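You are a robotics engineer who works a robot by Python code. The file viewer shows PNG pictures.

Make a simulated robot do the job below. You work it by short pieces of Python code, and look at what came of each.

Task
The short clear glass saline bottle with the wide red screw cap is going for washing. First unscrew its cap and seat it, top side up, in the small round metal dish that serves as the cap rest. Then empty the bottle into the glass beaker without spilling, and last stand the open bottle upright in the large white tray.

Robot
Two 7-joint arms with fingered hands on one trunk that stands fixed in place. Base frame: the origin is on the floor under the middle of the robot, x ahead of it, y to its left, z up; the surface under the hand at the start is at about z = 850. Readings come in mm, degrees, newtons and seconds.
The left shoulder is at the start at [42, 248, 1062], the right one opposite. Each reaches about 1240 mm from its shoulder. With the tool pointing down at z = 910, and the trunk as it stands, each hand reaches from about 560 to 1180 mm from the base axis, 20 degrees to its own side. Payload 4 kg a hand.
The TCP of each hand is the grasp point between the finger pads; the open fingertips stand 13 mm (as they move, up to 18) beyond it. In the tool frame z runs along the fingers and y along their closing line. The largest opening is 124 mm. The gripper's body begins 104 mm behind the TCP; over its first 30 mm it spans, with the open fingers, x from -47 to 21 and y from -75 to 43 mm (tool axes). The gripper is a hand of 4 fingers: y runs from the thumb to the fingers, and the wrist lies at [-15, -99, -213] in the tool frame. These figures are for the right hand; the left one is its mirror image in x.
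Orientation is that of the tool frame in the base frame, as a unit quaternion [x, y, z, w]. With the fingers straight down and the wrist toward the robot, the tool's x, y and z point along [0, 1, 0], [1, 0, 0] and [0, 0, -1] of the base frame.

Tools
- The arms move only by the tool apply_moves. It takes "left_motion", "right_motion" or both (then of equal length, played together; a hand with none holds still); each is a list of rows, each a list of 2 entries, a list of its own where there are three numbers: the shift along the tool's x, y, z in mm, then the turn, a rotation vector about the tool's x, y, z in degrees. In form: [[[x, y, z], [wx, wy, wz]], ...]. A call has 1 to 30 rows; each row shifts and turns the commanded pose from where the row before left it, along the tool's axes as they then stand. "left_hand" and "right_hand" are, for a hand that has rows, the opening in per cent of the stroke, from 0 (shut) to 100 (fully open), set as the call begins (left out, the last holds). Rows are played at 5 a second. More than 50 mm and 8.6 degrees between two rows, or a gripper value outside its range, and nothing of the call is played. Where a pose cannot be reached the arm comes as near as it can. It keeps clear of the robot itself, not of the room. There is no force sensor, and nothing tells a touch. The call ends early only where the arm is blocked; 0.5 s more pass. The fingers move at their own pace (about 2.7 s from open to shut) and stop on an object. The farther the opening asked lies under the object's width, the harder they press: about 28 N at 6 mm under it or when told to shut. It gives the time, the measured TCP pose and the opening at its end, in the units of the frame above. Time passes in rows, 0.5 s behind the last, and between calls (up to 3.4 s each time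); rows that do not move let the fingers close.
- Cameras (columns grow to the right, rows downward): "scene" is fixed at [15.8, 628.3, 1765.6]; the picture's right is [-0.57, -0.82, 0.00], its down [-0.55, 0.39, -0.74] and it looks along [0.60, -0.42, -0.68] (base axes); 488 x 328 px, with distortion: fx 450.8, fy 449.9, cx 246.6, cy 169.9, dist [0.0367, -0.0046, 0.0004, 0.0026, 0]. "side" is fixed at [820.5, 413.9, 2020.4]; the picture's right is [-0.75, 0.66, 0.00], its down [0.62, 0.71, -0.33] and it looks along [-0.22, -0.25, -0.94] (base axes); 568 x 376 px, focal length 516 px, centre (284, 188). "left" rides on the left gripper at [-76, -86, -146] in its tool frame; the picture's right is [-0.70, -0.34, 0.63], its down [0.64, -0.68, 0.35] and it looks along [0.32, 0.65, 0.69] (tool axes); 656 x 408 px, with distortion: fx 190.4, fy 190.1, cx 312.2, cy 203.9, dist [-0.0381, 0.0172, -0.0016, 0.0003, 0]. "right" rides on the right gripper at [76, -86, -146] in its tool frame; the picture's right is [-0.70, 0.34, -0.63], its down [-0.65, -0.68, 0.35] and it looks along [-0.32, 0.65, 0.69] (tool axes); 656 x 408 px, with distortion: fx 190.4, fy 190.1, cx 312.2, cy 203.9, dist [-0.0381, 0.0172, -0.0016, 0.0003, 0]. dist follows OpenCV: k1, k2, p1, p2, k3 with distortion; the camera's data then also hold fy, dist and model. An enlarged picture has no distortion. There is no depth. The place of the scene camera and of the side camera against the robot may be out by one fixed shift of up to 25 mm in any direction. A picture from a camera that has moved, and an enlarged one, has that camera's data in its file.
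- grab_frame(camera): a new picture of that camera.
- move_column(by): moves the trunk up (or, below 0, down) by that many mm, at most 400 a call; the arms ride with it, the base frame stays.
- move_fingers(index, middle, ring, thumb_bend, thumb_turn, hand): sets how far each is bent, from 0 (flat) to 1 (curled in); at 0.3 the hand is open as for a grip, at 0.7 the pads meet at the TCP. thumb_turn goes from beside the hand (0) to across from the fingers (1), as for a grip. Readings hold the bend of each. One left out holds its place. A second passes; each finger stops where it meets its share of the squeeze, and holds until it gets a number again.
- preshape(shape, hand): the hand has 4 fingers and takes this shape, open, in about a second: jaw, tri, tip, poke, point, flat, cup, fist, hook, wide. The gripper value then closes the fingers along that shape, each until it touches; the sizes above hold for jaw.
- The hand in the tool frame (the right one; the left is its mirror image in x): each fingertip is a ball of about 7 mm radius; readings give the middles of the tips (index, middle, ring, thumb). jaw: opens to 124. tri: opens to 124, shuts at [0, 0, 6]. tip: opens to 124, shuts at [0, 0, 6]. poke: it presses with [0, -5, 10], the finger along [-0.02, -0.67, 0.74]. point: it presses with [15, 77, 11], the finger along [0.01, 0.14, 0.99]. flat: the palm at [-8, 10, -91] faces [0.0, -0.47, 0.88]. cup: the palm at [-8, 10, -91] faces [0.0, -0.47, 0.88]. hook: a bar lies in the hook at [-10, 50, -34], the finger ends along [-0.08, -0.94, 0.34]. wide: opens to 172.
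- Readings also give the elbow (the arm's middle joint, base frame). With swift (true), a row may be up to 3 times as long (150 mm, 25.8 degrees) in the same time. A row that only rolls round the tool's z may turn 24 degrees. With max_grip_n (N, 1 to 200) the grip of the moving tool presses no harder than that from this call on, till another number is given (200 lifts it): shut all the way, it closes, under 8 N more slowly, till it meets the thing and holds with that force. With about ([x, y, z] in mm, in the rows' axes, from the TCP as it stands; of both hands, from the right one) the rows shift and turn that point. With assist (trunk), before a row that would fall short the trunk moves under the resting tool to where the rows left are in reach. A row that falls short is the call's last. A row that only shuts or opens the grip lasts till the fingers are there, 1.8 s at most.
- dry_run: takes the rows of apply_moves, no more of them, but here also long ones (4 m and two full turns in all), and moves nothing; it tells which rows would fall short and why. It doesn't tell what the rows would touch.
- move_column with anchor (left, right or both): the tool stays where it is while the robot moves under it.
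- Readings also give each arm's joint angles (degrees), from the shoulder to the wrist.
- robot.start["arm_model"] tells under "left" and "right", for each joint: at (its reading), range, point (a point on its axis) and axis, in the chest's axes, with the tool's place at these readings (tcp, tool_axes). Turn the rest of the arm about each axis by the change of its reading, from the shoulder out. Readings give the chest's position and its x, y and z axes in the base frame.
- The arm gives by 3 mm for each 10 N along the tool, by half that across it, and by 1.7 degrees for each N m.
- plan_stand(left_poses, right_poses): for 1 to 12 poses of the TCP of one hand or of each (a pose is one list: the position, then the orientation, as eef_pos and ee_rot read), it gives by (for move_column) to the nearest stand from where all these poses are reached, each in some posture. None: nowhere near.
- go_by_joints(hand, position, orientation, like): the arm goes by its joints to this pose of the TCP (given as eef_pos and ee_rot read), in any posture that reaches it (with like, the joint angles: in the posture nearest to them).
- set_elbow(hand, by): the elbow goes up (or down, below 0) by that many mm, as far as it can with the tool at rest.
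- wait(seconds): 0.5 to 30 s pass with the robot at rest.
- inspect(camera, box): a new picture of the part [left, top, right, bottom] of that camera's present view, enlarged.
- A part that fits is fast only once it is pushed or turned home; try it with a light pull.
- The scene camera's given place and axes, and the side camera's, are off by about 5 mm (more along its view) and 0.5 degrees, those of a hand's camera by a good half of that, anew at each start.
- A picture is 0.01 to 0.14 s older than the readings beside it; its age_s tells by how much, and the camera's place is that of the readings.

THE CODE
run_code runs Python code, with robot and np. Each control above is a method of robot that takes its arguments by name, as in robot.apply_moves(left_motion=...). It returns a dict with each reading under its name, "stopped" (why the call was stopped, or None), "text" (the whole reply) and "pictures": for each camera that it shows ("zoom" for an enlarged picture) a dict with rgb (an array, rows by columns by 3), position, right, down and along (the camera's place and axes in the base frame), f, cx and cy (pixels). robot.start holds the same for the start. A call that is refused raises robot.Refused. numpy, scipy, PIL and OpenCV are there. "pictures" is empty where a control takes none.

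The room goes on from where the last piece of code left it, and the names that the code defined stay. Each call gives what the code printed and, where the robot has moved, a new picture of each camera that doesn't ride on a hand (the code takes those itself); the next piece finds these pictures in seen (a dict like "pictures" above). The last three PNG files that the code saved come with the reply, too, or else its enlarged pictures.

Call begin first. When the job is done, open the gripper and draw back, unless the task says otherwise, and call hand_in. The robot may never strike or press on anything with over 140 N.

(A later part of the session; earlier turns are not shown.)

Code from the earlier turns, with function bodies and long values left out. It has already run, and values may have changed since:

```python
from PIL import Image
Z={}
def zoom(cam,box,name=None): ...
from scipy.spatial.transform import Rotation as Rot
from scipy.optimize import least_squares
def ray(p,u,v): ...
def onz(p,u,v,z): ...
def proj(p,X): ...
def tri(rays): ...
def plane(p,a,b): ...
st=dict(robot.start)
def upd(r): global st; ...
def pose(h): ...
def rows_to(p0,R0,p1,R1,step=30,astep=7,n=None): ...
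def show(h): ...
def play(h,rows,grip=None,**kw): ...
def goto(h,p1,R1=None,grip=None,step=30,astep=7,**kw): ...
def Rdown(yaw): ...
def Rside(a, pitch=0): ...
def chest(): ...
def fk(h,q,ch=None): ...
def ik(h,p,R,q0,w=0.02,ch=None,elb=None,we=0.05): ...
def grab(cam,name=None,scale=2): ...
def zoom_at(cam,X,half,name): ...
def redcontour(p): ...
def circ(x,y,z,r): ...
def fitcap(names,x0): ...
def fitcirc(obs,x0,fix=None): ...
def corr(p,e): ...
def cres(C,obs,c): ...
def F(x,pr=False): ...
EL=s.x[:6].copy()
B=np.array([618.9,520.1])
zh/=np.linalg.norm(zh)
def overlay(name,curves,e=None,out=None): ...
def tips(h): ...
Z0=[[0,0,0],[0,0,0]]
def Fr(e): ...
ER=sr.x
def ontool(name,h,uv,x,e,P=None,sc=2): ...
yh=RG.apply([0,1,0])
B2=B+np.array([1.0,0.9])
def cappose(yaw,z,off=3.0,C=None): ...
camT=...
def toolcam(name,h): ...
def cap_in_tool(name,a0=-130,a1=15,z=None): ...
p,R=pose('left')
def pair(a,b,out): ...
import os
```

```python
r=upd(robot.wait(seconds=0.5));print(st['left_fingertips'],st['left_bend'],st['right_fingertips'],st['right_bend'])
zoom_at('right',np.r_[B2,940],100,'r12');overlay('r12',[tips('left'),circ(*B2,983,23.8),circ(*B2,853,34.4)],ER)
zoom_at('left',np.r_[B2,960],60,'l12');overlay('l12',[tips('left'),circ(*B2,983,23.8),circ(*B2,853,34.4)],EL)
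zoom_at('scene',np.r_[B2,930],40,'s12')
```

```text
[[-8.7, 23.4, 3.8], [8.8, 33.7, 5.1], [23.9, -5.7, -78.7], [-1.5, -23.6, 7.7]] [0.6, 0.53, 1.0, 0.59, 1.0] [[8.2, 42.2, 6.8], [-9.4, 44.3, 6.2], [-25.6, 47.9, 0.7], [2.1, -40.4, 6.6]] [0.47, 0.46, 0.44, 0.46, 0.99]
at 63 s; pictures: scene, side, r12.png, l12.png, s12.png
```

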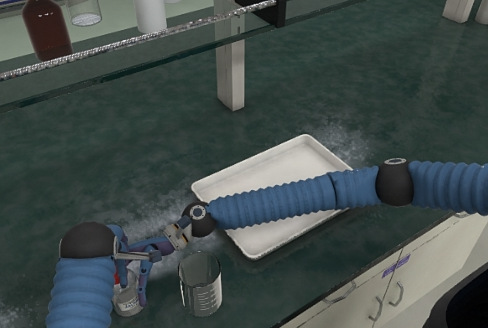

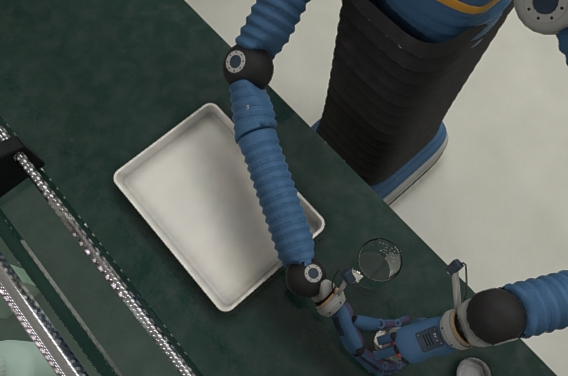

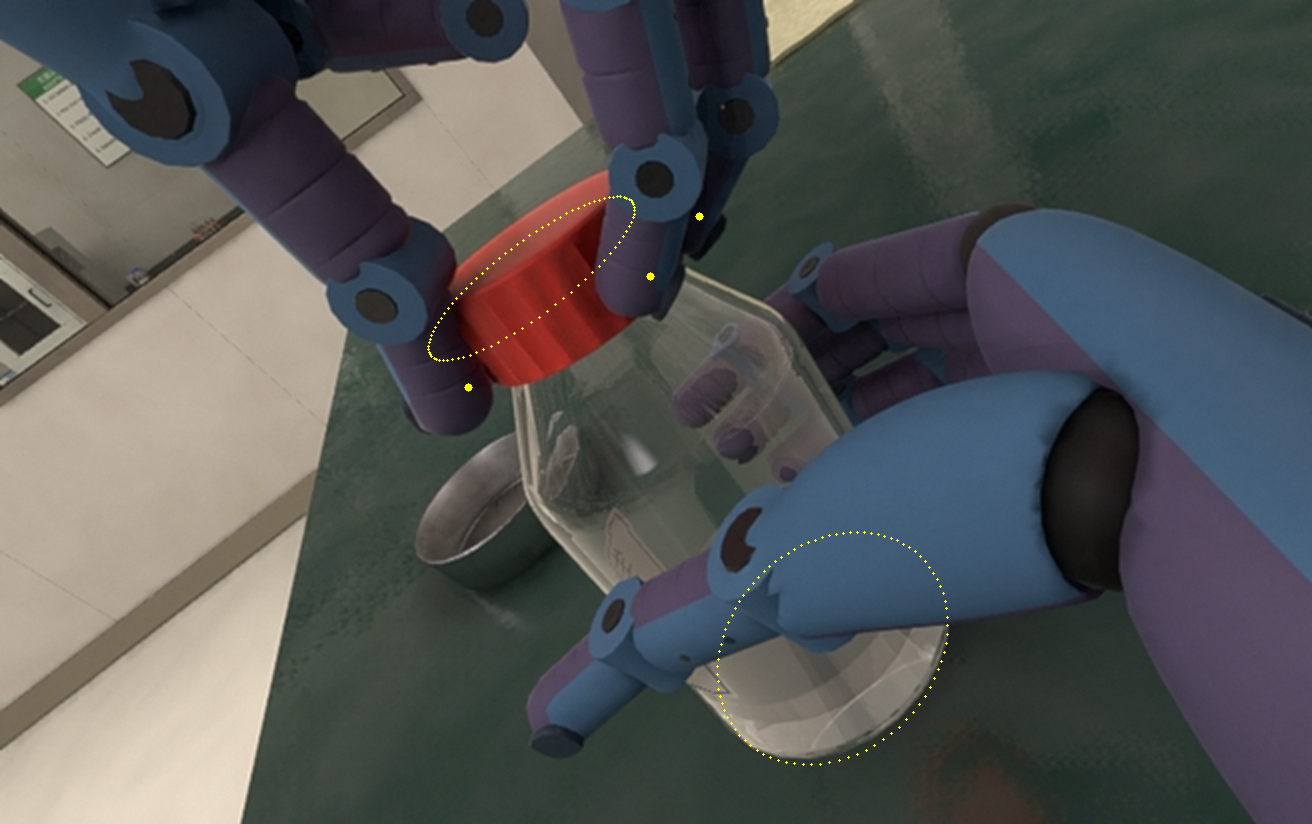

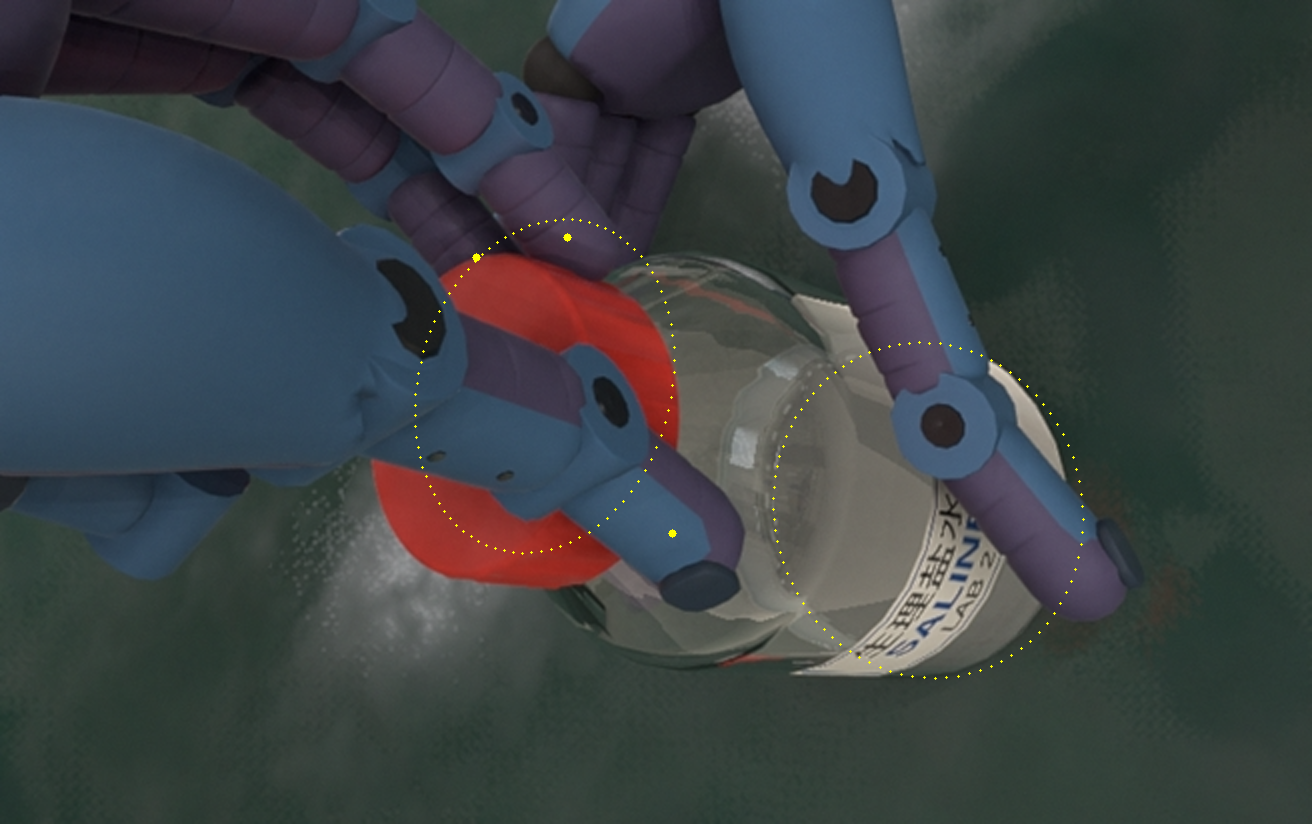

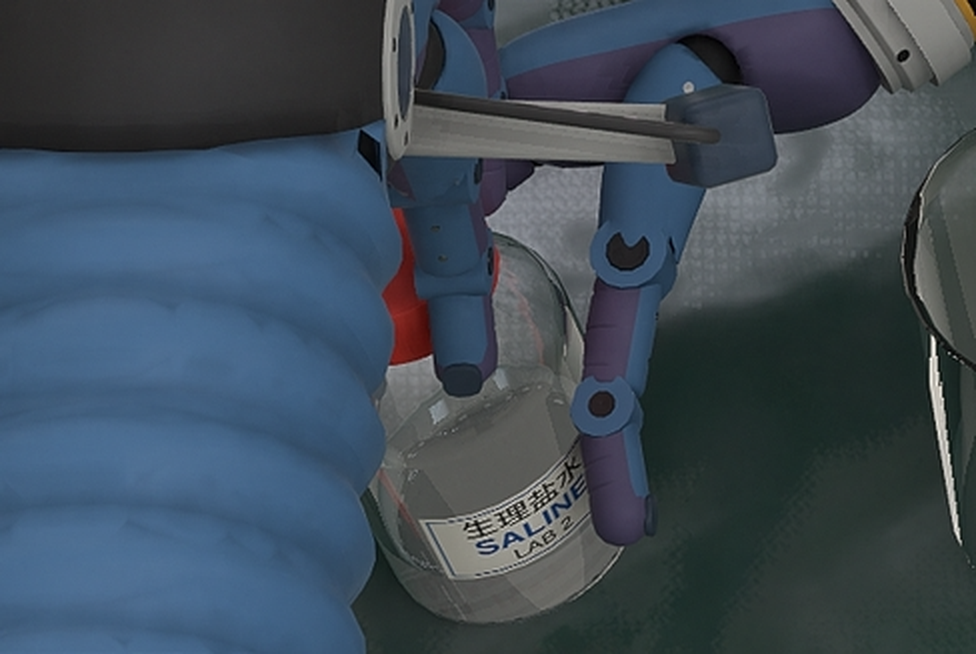

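```python
play('left',[Z0]*6,grip=68)
p,R=pose('left');goto('left',p+[0,0,55],R,step=15)
show('right');print(st['right_fingertips'],st['right_bend'])
zoom_at('right',np.r_[B2,940],100,'r13');overlay('r13',[circ(*B2,983,23.8),circ(*B2,853,34.4)],ER)
zoom_at('left',np.r_[B2,940],50,'l13');overlay('l13',[circ(*B2,983,23.8),circ(*B2,853,34.4)],EL)
```

```text
left pos [ 617.3  522.8 1030.8] x [0.345, 0.938, 0.003] y [0.938, -0.345, 0.002] z [0.003, 0.002, -1.0] w 84.2 J [24.9, 78.4, -16.8, 114.9, 77.6, -64.6, 8.8] elb [94.6, 751.3, 1160.2] t 66.6
right pos [606.7 524.1 908. ] x [-0.177, 0.188, 0.966] y [0.744, 0.669, 0.006] z [-0.645, 0.719, -0.258] w 77.8 J [61.8, -8.6, -82.3, 60.0, 132.4, -26.8, 3.7] elb [459.4, -133.7, 1008.7] t 66.6
[[8.2, 41.5, 6.1], [-8.6, 42.8, 6.1], [-26.5, 47.1, 1.7], [-0.6, -42.9, 6.7]] [0.48, 0.46, 0.44, 0.44, 1.0]
at 67 s; pictures: scene, side, r13.png, l13.png
```

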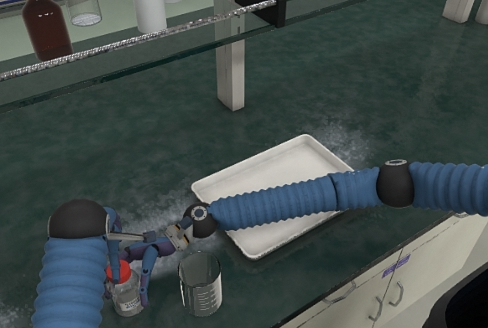

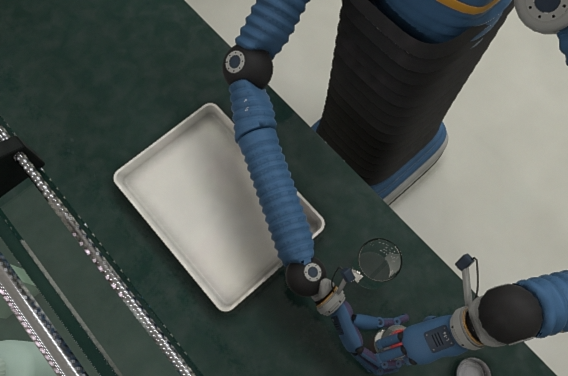

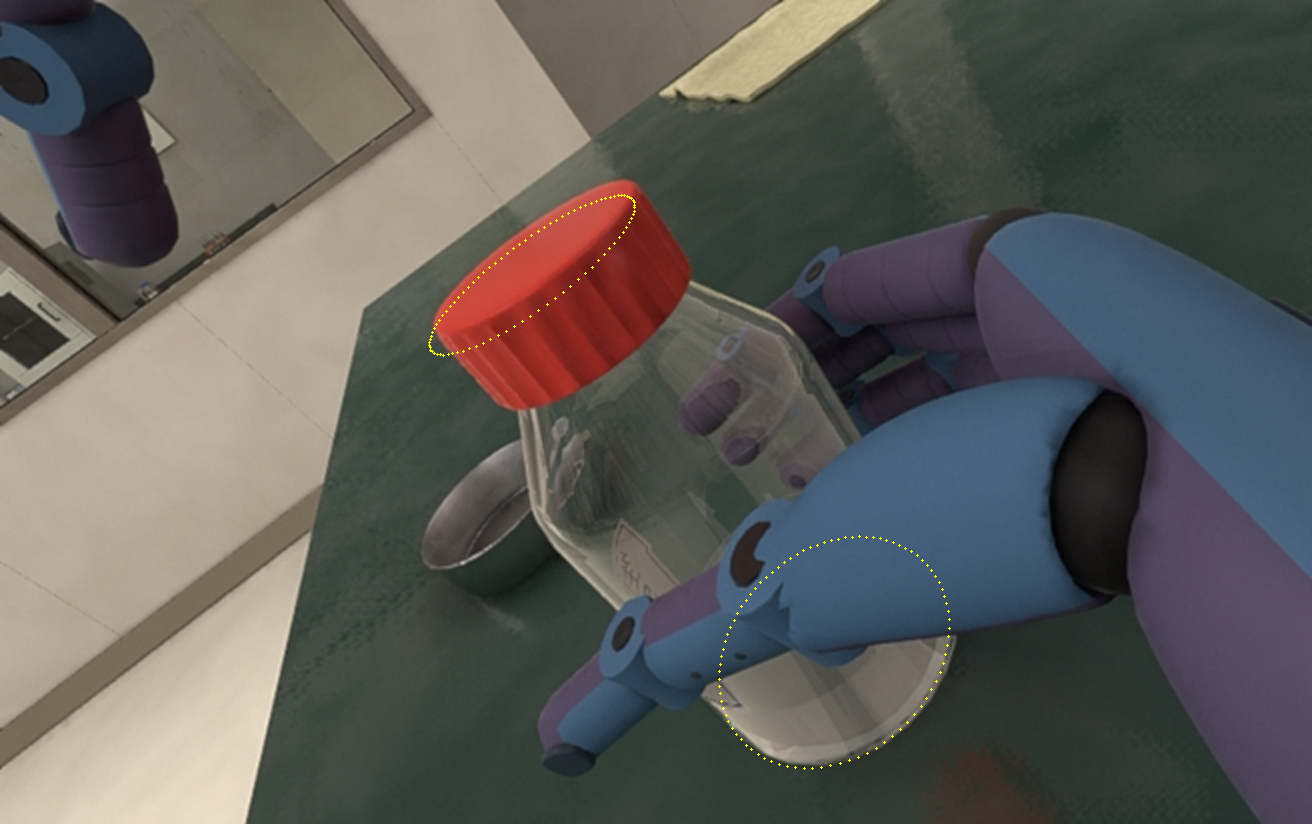

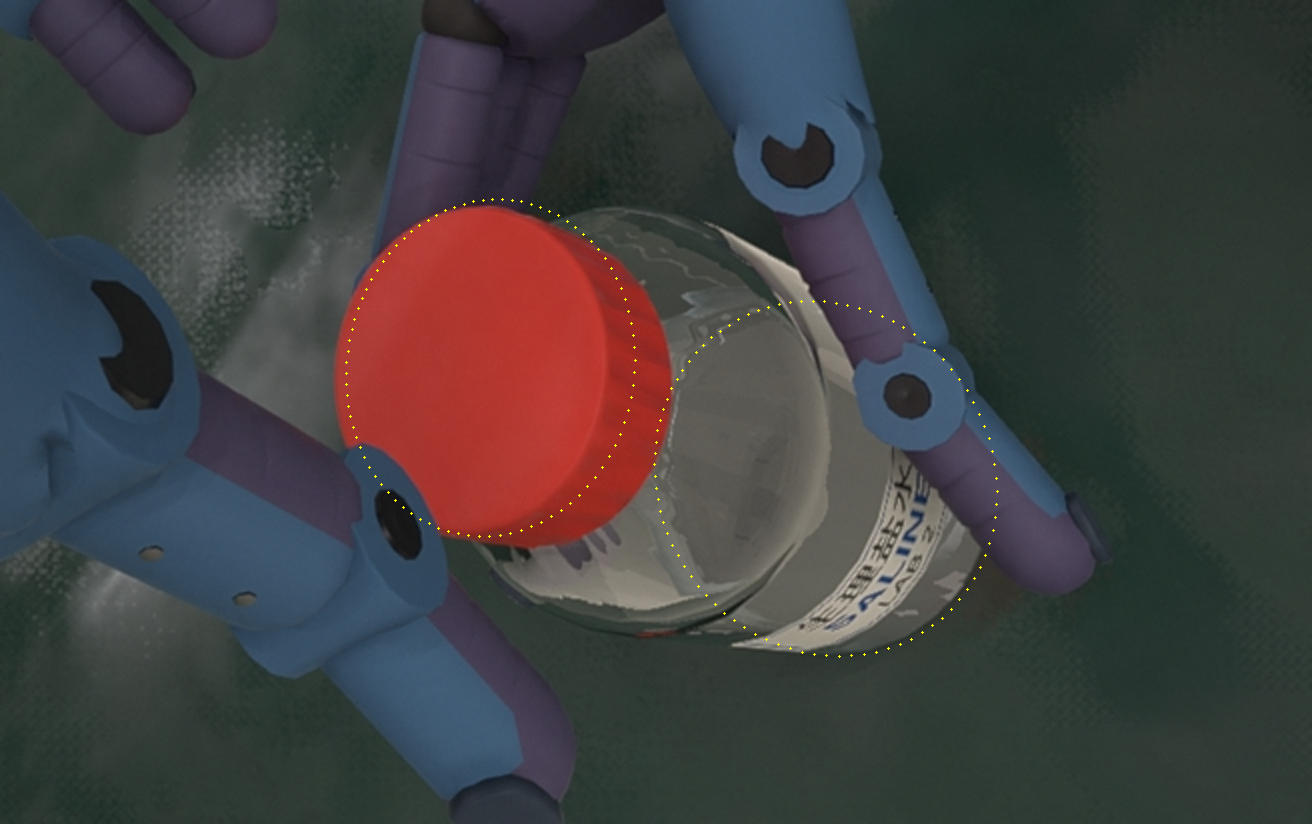

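```python
def fit_cap_world(obs,x0=None):
    # obs: (name,e,a0,a1)
    data=[]
    for n,e,a0,a1 in obs:
        an=np.radians(np.arange(a0,a1,5.));dd=np.stack([np.cos(an),np.sin(an)])
        data.append((corr(Z[n],e),dd,(redcontour(Z[n])@dd).max(0)+.5))
    def f(x):
        P=np.vstack([circ(x[0],x[1],x[2],23.3),circ(x[0],x[1],x[2]-1,23.8),circ(x[0],x[1],x[2]-19.3,23.8)])
        return np.concatenate([((proj(c,P)@dd).max(0)-s_)/c['f']*170 for c,dd,s_ in data])
    s=least_squares(f,np.r_[B2,983] if x0 is None else x0);return s.x,round(np.abs(s.fun).mean(),2)
print('before grip',fit_cap_world([('l6',EL,0,360)]),fit_cap_world([('r6',ER,0,360)]))
print('gripped',fit_cap_world([('l7',EL,0,360)]),fit_cap_world([('r7',ER,0,360)]))
print('now',fit_cap_world([('l13',EL,-200,95)]),fit_cap_world([('r13',ER,0,360)]))
# silhouette profile from r3b
c=corr(Z['r3b'],ER)
def prof(c,uv,C,sc=2):
    o,d=ray(c,(uv[0]+.5)/sc-.5,(uv[1]+.5)/sc-.5);t=((C-o[:2])@d[:2])/(d[:2]@d[:2]);X=o+t*d
    return round(np.linalg.norm(X[:2]-C),1),round(X[2],1)
print([prof(c,uv,B) for uv in [(423,392),(440,450),(462,515),(480,548),(520,580),(600,635),(710,714),(780,768),(625,214),(690,228),(750,246),(780,272),(830,328),(965,470),(1018,525)]])
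def Rtilt(yaw,t): return Rdown(yaw)*Rot.from_euler('x',-t,degrees=True)
q=np.array(st['left_joint angles'])
for yaw in range(-90,61,30):
    R=Rtilt(yaw,20);q,e=ik('left',np.r_[B,976]-R.apply([0,7,-6]),R,q,w=0.005,elb=1150)
    pts=fk('left',q)[2];print(yaw,q,round(e,1),pts[3],pts[5])
```

```text
before grip (array([619. , 520.6, 984. ]), np.float64(0.06)) (array([620.1, 518.8, 984.9]), np.float64(0.11))
gripped (array([620.2, 521.6, 984.4]), np.float64(0.06)) (array([620.3, 520.1, 986. ]), np.float64(0.12))
now (array([622.8, 523.1, 982.3]), np.float64(0.08)) (array([622.4, 522.3, 985.3]), np.float64(0.12))
[(np.float64(21.6), np.float64(960.3)), (np.float64(26.9), np.float64(951.3)), (np.float64(32.7), np.float64(940.8)), (np.float64(35.1), np.float64(934.4)), (np.float64(35.4), np.float64(924.9)), (np.float64(34.9), np.float64(905.7)), (np.float64(34.6), np.float64(875.7)), (np.float64(34.9), np.float64(853.9)), (np.float64(22.3), np.float64(960.1)), (np.float64(28.9), np.float64(950.4)), (np.float64(34.5), np.float64(940.2)), (np.float64(35.3), np.float64(932.2)), (np.float64(34.9), np.float64(915.9)), (np.float64(35.0), np.float64(867.6)), (np.float64(35.1), np.float64(846.2))]
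-90 [ 48.2  73.6 -49.3  88.  135.6 -80.8 -85.1] 0.0 [ 155.5  741.6 1149.6] [ 633.9  690.7 1134.4]
-60 [ 15.1  78.9 -17.9 101.1 127.1 -53.5 -63. ] 0.0 [  72.8  758.7 1150.2] [ 546.6  675.3 1134.4]
-30 [ 134.4   92.5 -146.   114.2   97.6  -23.3  -16.9] 0.3 [  31.2  771.1 1226.1] [ 478.4  618.5 1134.4]
0 [ 132.4   91.  -146.   124.2   31.2  -38.2   63.6] 0.3 [  40.4  771.  1234.4] [ 448.   535.3 1134.4]
30 [ 27.6  78.5 -36.7 127.9  20.  -76.2  81.9] 0.0 [  94.1  755.8 1150.8] [ 463.7  447.8 1134.4]
60 [  57.6   70.6  -66.6  123.7   21.7 -107.   102.5] 0.0 [ 190.6  729.9 1149.8] [ 520.6  379.9 1134.4]
at 67 s; pictures: none, as the robot has not moved
```

```python
B2=np.array([622.3,522.8])
CT=np.array([-1.0,7.7,-7.4]);T=18
def tp(yaw,z,C=None):
    R=Rtilt(yaw,T);return np.r_[B2 if C is None else C,z]-R.apply(CT),R
goto('left',*tp(-55,1045),grip=66)
goto('left',*tp(-55,1000),step=15)
goto('left',*tp(-55,977.5),step=6)
zoom_at('right',np.r_[B2,965],90,'r14')
zoom_at('left',np.r_[B2,975],60,'l14')
def cap_in_tool(name,a0=-130,a1=15,t=0,z=None):
    c=toolcam(name,'left');an=np.radians(np.arange(a0,a1,5.));dd=np.stack([np.cos(an),np.sin(an)])
    s_=(redcontour(Z[name])@dd).max(0)+.5
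    Rx=Rot.from_euler('x',t,degrees=True)
    def f(x):
        zz=x[2] if z is None else z
        P=np.vstack([circ(x[0],x[1],zz,23.3),circ(x[0],x[1],zz+1,23.8),circ(x[0],x[1],zz+19.3,23.8)])
        return ((proj(c,Rx.apply(P))@dd).max(0)-s_)/c['f']*170
    s=least_squares(f,[0,3,-8.]);return s.x,round(np.abs(s.fun).mean(),2)
print('want',Rot.from_euler('x',-T,degrees=True).apply(CT)-[0,0,6],cap_in_tool('l14',t=T))
```

```text
left pos [ 621.3  525.  1035.8] x [0.817, 0.577, -0.005] y [0.548, -0.774, 0.315] z [0.178, -0.26, -0.949] w 81.8 J [12.3, 78.6, -5.8, 105.1, 118.6, -56.6, -47.8] elb [71.9, 757.3, 1151.3] t 68.3
left pos [618.9 527.8 991.3] x [0.817, 0.577, -0.001] y [0.55, -0.779, 0.303] z [0.174, -0.248, -0.953] w 81.8 J [8.0, 77.4, -5.2, 104.8, 117.4, -54.6, -50.6] elb [61.4, 757.8, 1137.5] t 69.5
left pos [621.2 528.1 965.6] x [0.823, 0.568, -0.004] y [0.542, -0.783, 0.305] z [0.17, -0.253, -0.952] w 81.8 J [8.0, 75.5, -6.2, 103.6, 116.5, -55.0, -52.4] elb [66.1, 750.8, 1118.9] t 70.7
want [ -1.    5.  -15.4] (array([ -1.5,   6.7, -16.1]), np.float64(0.07))
at 71 s; pictures: scene, side, r14.png, l14.png
```

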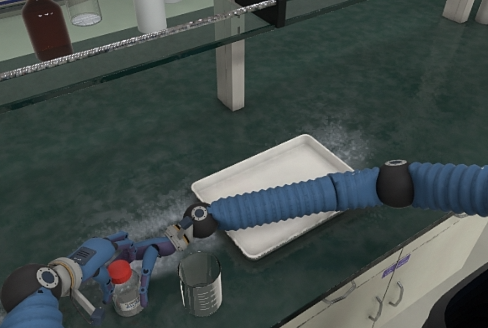

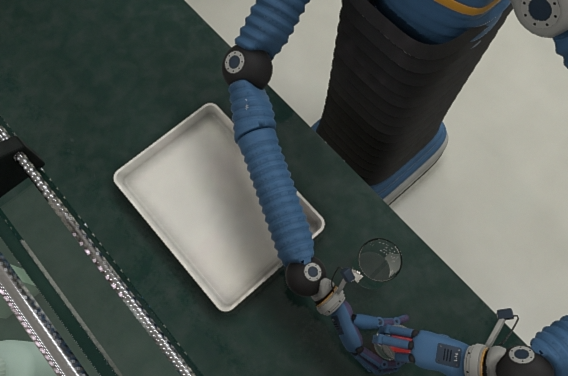

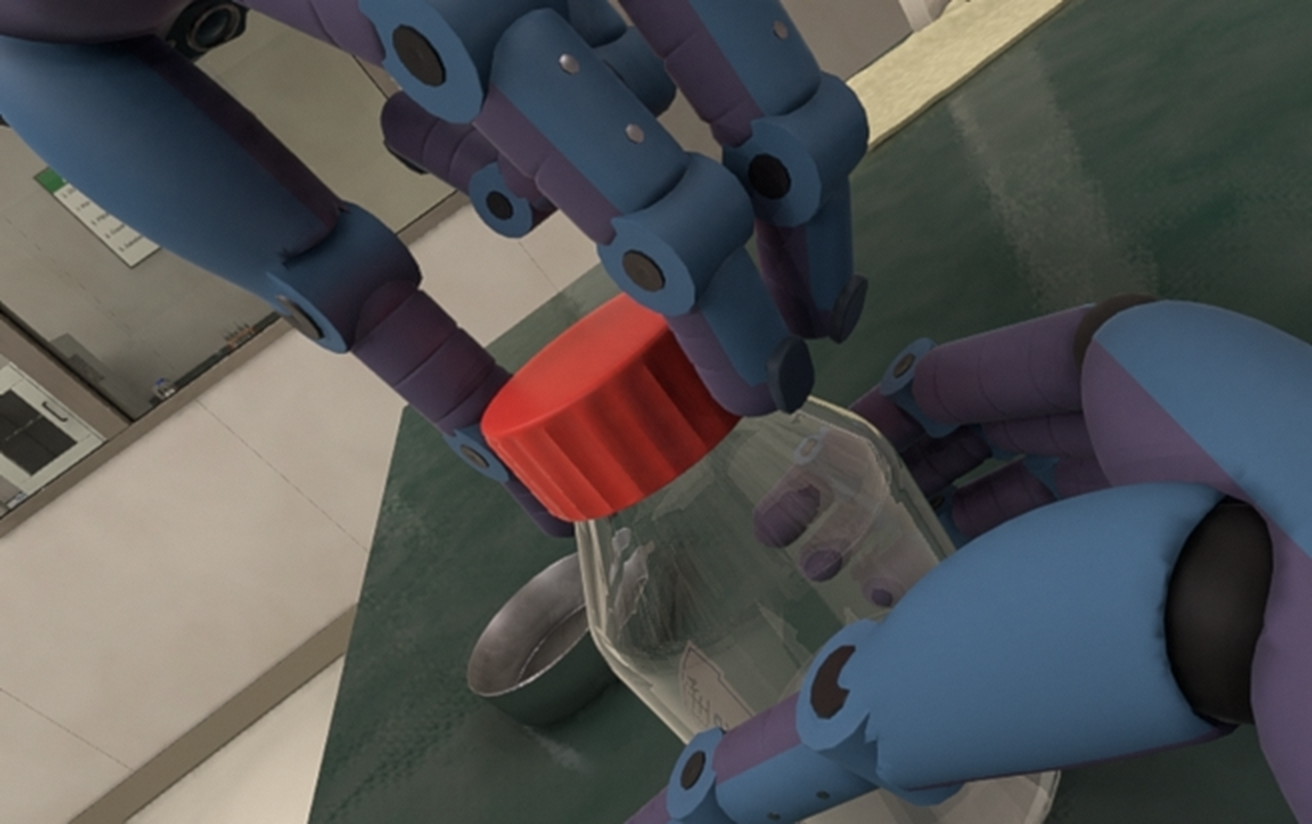

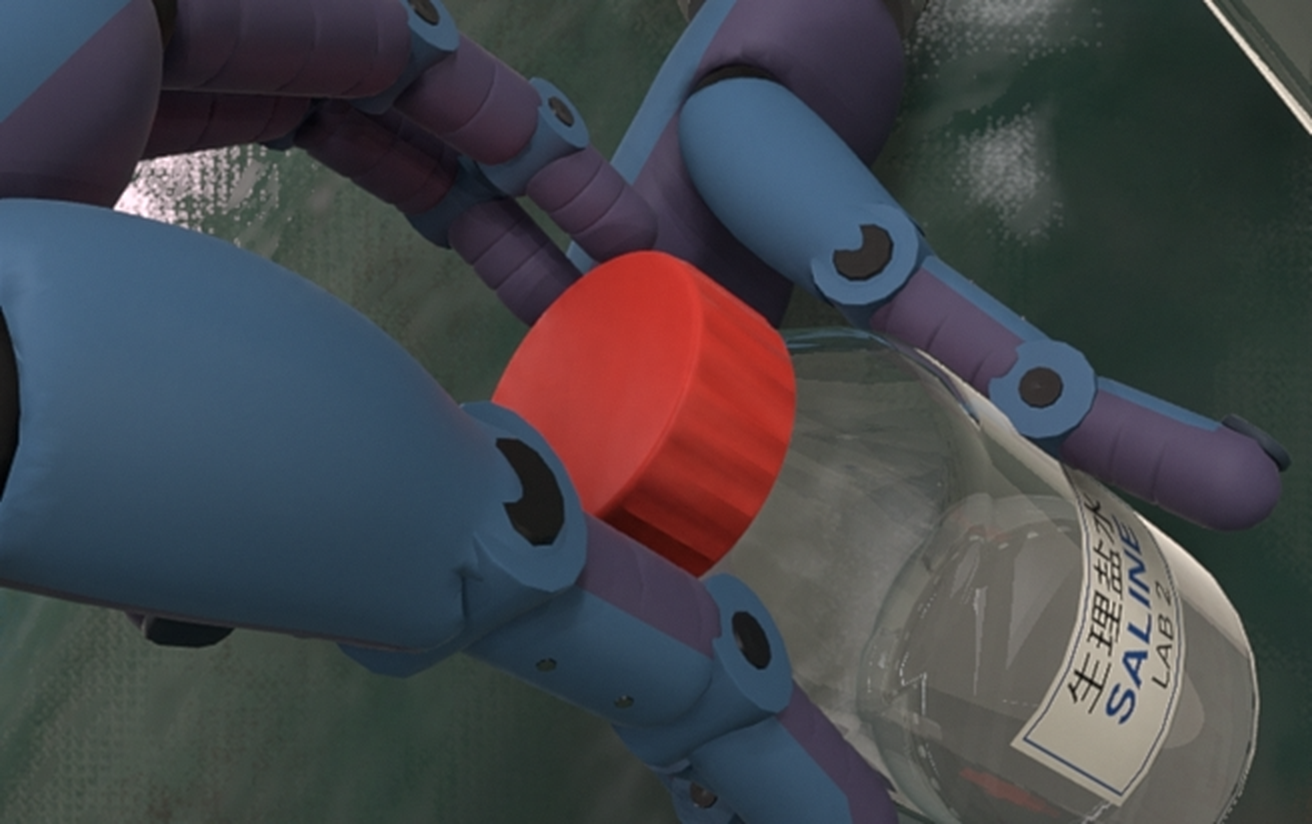

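```python
RT=Rot.from_euler('x',T,degrees=True);dn=RT.apply([0,0,1])
play('left',[[RT.apply([0,1.2,-0.7]).tolist(),[0,0,0]]])
play('left',[Z0]*9,grip=0);show('left');print(st['left_fingertips'],st['left_bend'])
def snap(tag,t=T):
    zoom_at('left',np.r_[B2,975],60,'l'+tag);os.remove('l'+tag+'.png')
    zoom_at('right',np.r_[B2,960],90,'r'+tag);os.remove('r'+tag+'.png')
    print(cap_in_tool('l'+tag,t=t))
snap('15')
def twist(deg,n,ab,rise=3.0,dn_=None):
    d=dn if dn_ is None else np.array(dn_,float)
    return play('left',[[(-d*rise*deg/360/n).tolist(),(-d*deg/n).tolist()]]*n,about=list(map(float,ab)))
AB=RT.apply([-1.3,5.5,-9])
twist(20,8,AB);show('left');show('right');print(st['left_fingertips'],st['left_bend'])
snap('16')
pair('l15','l16','pl');pair('r15','r16','pr')
```

```text
left pos [620.4 527.  968. ] x [0.823, 0.569, 0.002] y [0.54, -0.782, 0.311] z [0.179, -0.255, -0.95] w 48.4 J [7.5, 75.5, -5.7, 103.9, 116.6, -54.5, -52.6] elb [66.0, 753.2, 1117.1] t 74.6
[[-9.0, 33.1, 5.2], [9.0, 33.2, 4.8], [24.2, -6.0, -79.2], [-0.5, -28.6, 7.2]] [0.53, 0.53, 1.0, 0.55, 1.0]
(array([ -0.1,   8.5, -14.2]), np.float64(0.08))
left pos [621.5 526.  967.3] x [0.591, 0.807, -0.003] y [0.767, -0.561, 0.311] z [0.249, -0.186, -0.95] w 47.5 J [-12.4, 84.3, 6.0, 111.9, 104.5, -33.1, -27.9] elb [38.0, 762.8, 1192.5] t 76.7
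right pos [605.  523.6 907. ] x [-0.18, 0.18, 0.967] y [0.728, 0.685, 0.008] z [-0.661, 0.706, -0.255] w 76.2 J [61.9, -8.9, -81.6, 59.6, 132.7, -28.3, 3.0] elb [458.9, -133.6, 1004.3] t 76.7
[[-11.0, 32.3, 4.7], [8.3, 33.2, 6.2], [24.2, -6.0, -79.2], [0.7, -28.1, 8.0]] [0.53, 0.53, 1.0, 0.55, 1.0]
(array([ -1.3,   8.2, -14.4]), np.float64(0.06))
at 77 s; pictures: scene, side, pl.png, pr.png
```

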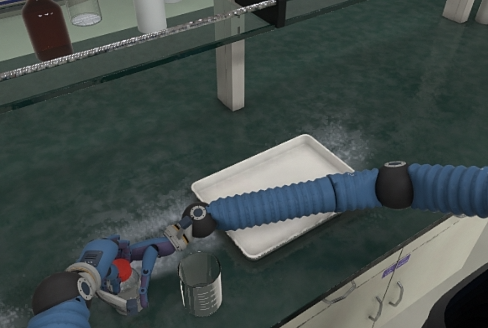

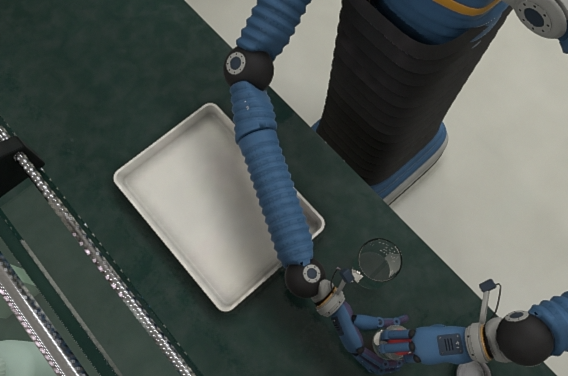

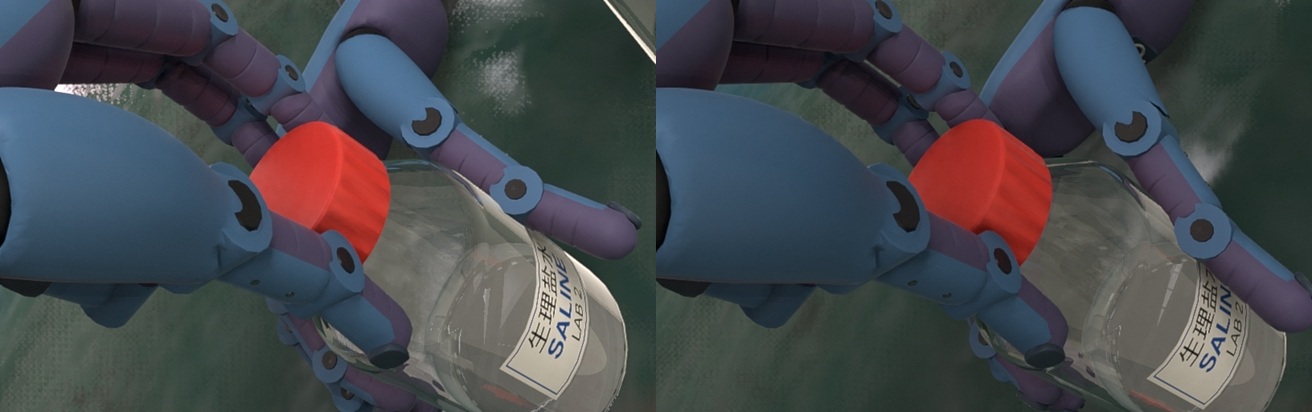

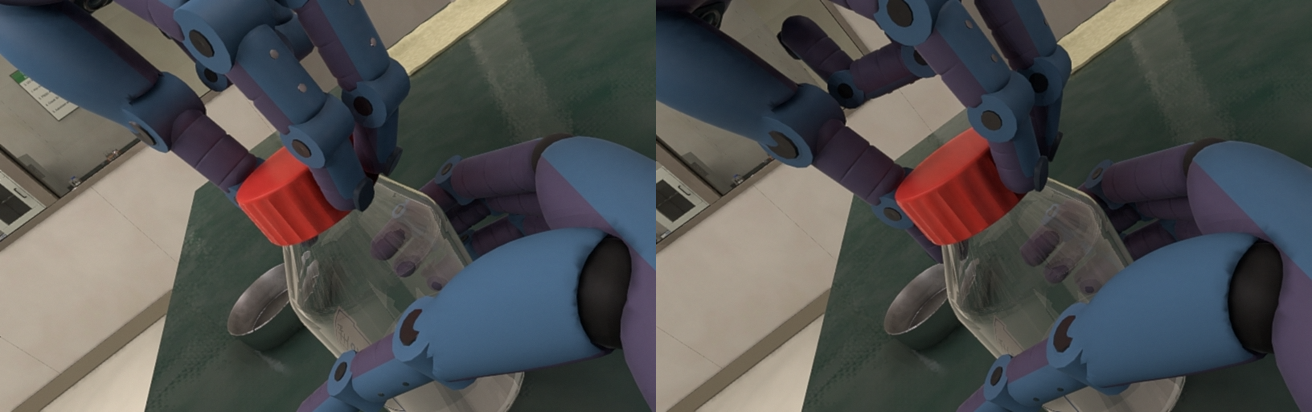

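```python
def az(name,uv,e=None,sc=1,C=None,r=35):
    C=B2 if C is None else C
    o,d=ray(corr(Z[name],EL if e is None else e),(uv[0]+.5)/sc-.5,(uv[1]+.5)/sc-.5)
    a=d[:2]@d[:2];b=2*d[:2]@(o[:2]-C);c_=(o[:2]-C)@(o[:2]-C)-r*r
    t=(-b-np.sqrt(b*b-4*a*c_))/(2*a);X=o+t*d
    return round(np.degrees(np.arctan2(X[1]-C[1],X[0]-C[0]))%360,1),round(X[2],1)
print(az('l3b',(782,460),sc=2,C=B),az('l9',(1025,641),sc=2),az('l14',(1012,744),sc=2),az('l15',(501,366)),az('l16',(492,377)))
twist(15,6,AB);show('left');show('right');print(st['left_fingertips'],st['left_bend'],st['right_fingertips'],st['right_bend'])
snap('17')
pair('l16','l17','pl');pair('r16','r17','pr')
```

```text
(np.float64(135.8), np.float64(908.8)) (np.float64(139.0), np.float64(907.5)) (np.float64(138.1), np.float64(910.0)) (np.float64(138.6), np.float64(913.3)) (np.float64(151.8), np.float64(915.4))
left pos [621.4 523.8 968. ] x [0.363, 0.932, 0.001] y [0.884, -0.345, 0.316] z [0.295, -0.114, -0.949] w 49.1 J [-20.5, 82.7, 13.7, 117.5, 73.1, -31.1, 8.3] elb [24.6, 765.1, 1184.3] t 78.3
right pos [602.2 525.4 907.2] x [-0.184, 0.183, 0.966] y [0.727, 0.687, 0.008] z [-0.662, 0.704, -0.259] w 73.4 J [61.9, -9.1, -82.3, 59.2, 133.7, -28.3, 2.0] elb [459.1, -128.2, 1009.1] t 78.3
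[[-10.4, 33.7, 5.2], [9.1, 33.9, 5.0], [24.2, -6.0, -79.2], [-1.1, -26.7, 9.2]] [0.52, 0.52, 1.0, 0.55, 1.0] [[8.2, 38.7, 4.4], [-8.0, 37.6, 5.4], [-25.5, 45.8, 0.5], [-1.1, -35.2, 9.1]] [0.5, 0.5, 0.45, 0.42, 1.0]
(array([ -1.5,   6.7, -15.9]), np.float64(0.13))
at 78 s; pictures: scene, side, pl.png, pr.png
```

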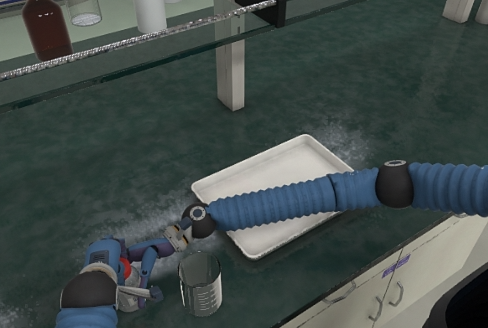

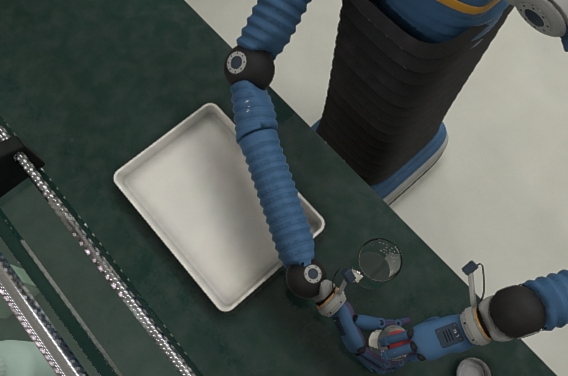

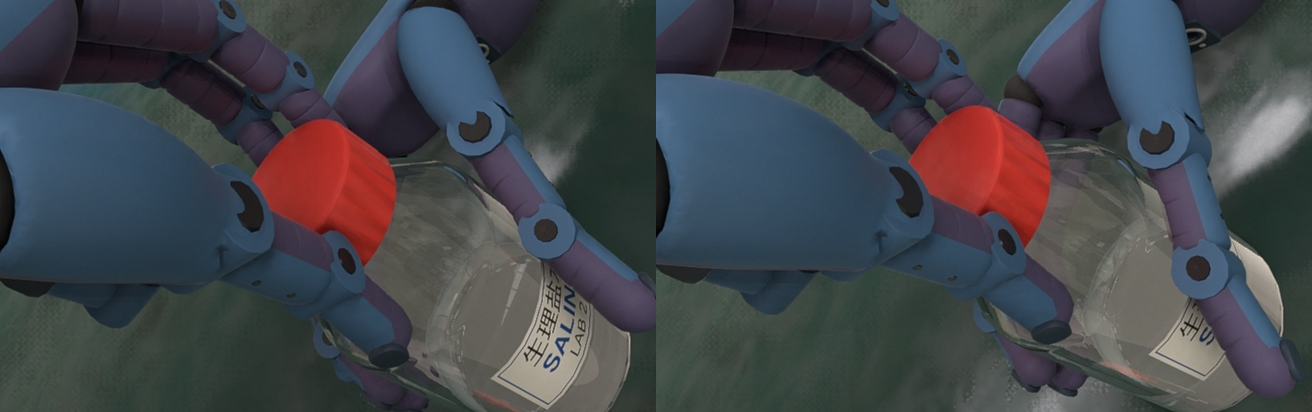

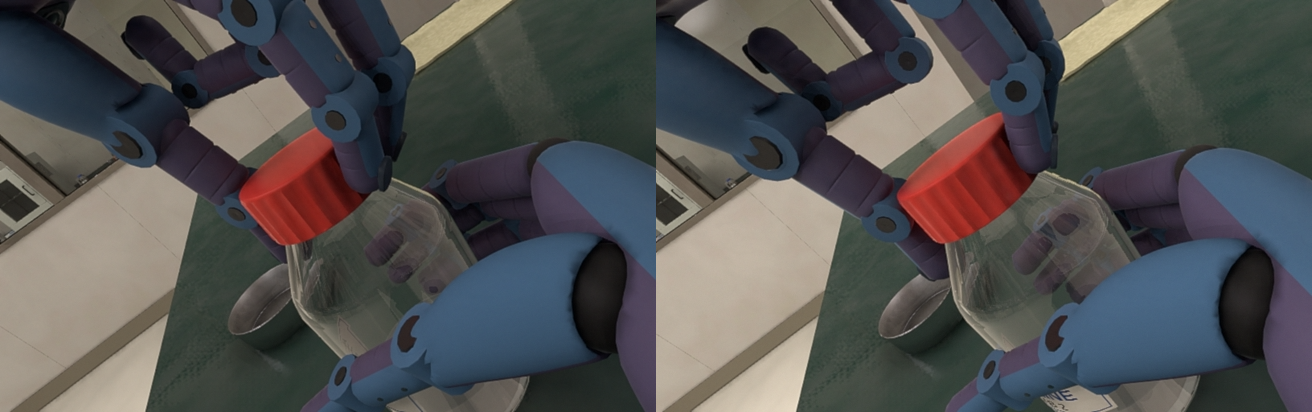

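```python
print(az('l17',(494,354)))
twist(-8,4,AB)
play('left',[Z0]*6,grip=68)
p,R=pose('left');goto('left',p+[0,0,70],R,step=15)
play('right',[Z0]*8,grip=95);show('right')
goto('left',[650,660,1130],Rdown(-30))
zoom_at('right',np.r_[B2,940],100,'r18')
zoom_at('left',np.r_[B2,930],55,'l18')
print(fit_cap_world([('l18',EL,0,360)]),fit_cap_world([('r18',ER,0,360)]))
```

```text
(np.float64(177.0), np.float64(921.3))
left pos [ 620.3  525.8 1036.2] x [0.471, 0.882, 0.001] y [0.839, -0.448, 0.309] z [0.273, -0.145, -0.951] w 84.8 J [-20.0, 83.1, 22.0, 116.3, 90.2, -38.9, -7.4] elb [24.7, 767.3, 1187.9] t 84.2
right pos [606.3 524.4 906.8] x [-0.175, 0.189, 0.966] y [0.742, 0.67, 0.004] z [-0.646, 0.718, -0.258] w 117.6 J [62.6, -8.5, -83.0, 60.5, 133.4, -26.3, 3.7] elb [461.2, -137.2, 1009.4] t 87.2
left pos [ 645.9  661.8 1131.1] x [0.504, 0.864, -0.005] y [0.864, -0.504, 0.004] z [0.001, -0.006, -1.0] w 84.8 J [-19.2, 101.0, 21.9, 94.9, 115.5, -56.3, -25.9] elb [79.7, 757.2, 1342.0] t 89.1
(array([634.6, 514. , 984.8]), np.float64(0.06)) (array([636.9, 511.9, 985.8]), np.float64(0.19))
at 89 s; pictures: scene, side, r18.png, l18.png
```

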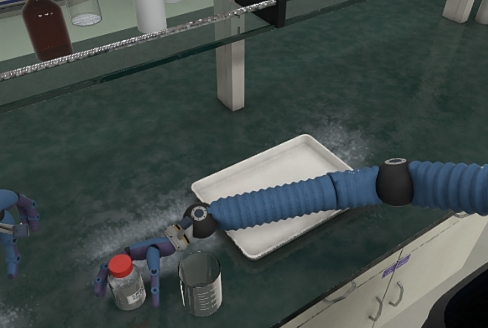

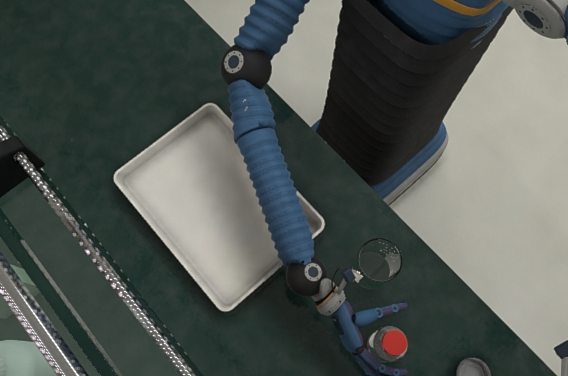

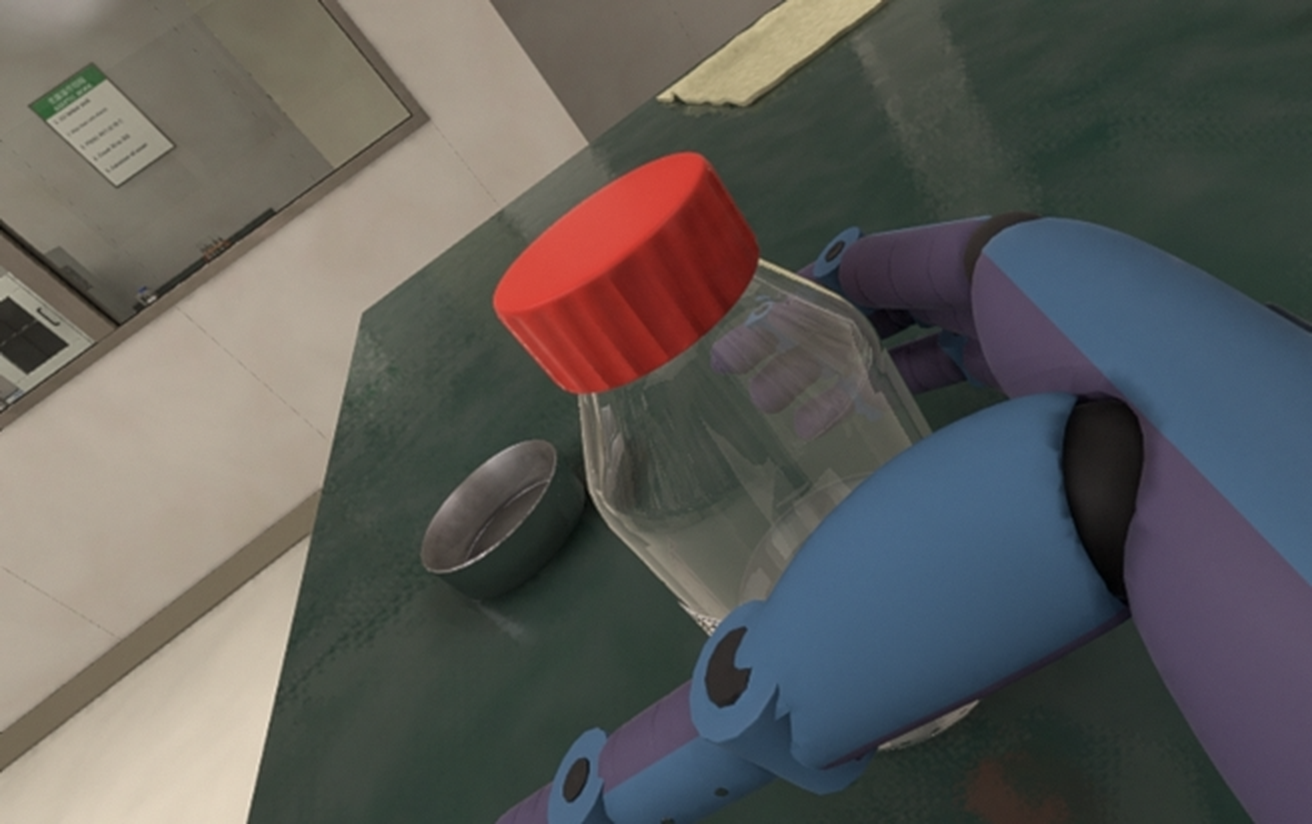

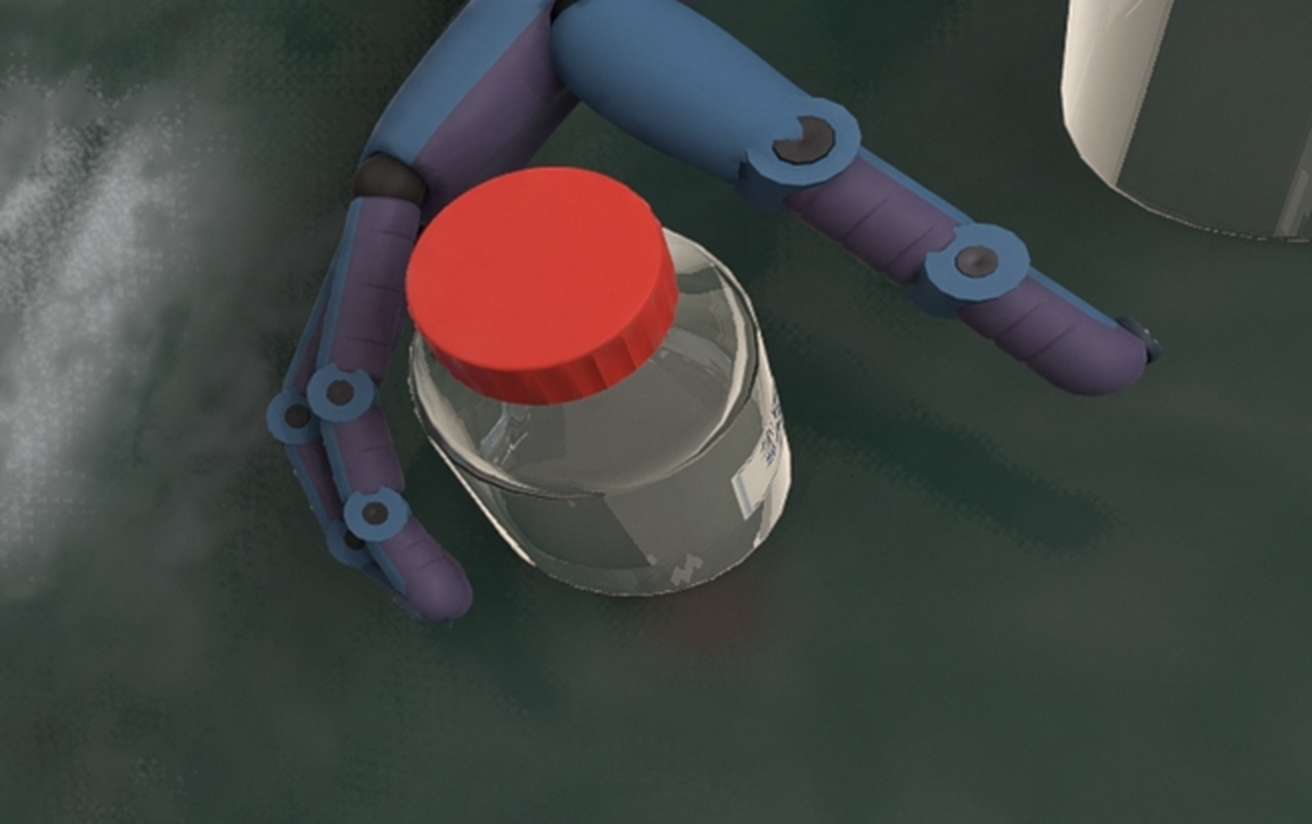

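```python
B2=np.array([635.2,513.3])
RG=Rside(42,9)
G=np.r_[B2,905]-10*yh+42*zh
goto('right',G,RG,grip=100,step=5,astep=2)
zoom_at('left',np.r_[B2,930],55,'l19')
play('right',[Z0]*10,grip=0);show('right');print(st['right_fingertips'],st['right_bend'])
zoom_at('left',np.r_[B2,930],55,'l20')
zoom_at('right',np.r_[B2,940],120,'r20')
print(fit_cap_world([('l20',EL,0,360)]),fit_cap_world([('r20',ER,0,360)]))
```

```text
right pos [599.5 537.8 906.7] x [-0.1, 0.112, 0.989] y [0.742, 0.671, -0.001] z [-0.663, 0.733, -0.15] w 123.6 J [58.0, -11.0, -77.7, 56.8, 135.6, -29.6, -0.6] elb [442.7, -112.5, 979.6] t 90.0
right pos [599.1 538.  906.8] x [-0.098, 0.109, 0.989] y [0.741, 0.671, 0.0] z [-0.664, 0.734, -0.147] w 66.6 J [57.8, -11.0, -77.6, 56.7, 135.7, -29.6, -0.7] elb [442.5, -110.9, 978.7] t 94.1
[[6.8, 33.7, 2.7], [-9.1, 20.7, 4.2], [-26.6, 29.9, 0.7], [0.3, -38.0, 9.3]] [0.55, 0.62, 0.56, 0.42, 1.0]
(array([636.6, 519.9, 985.3]), np.float64(0.07)) (array([636.8, 518.8, 985.7]), np.float64(0.25))
at 94 s; pictures: scene, side, l19.png, l20.png, r20.png
```

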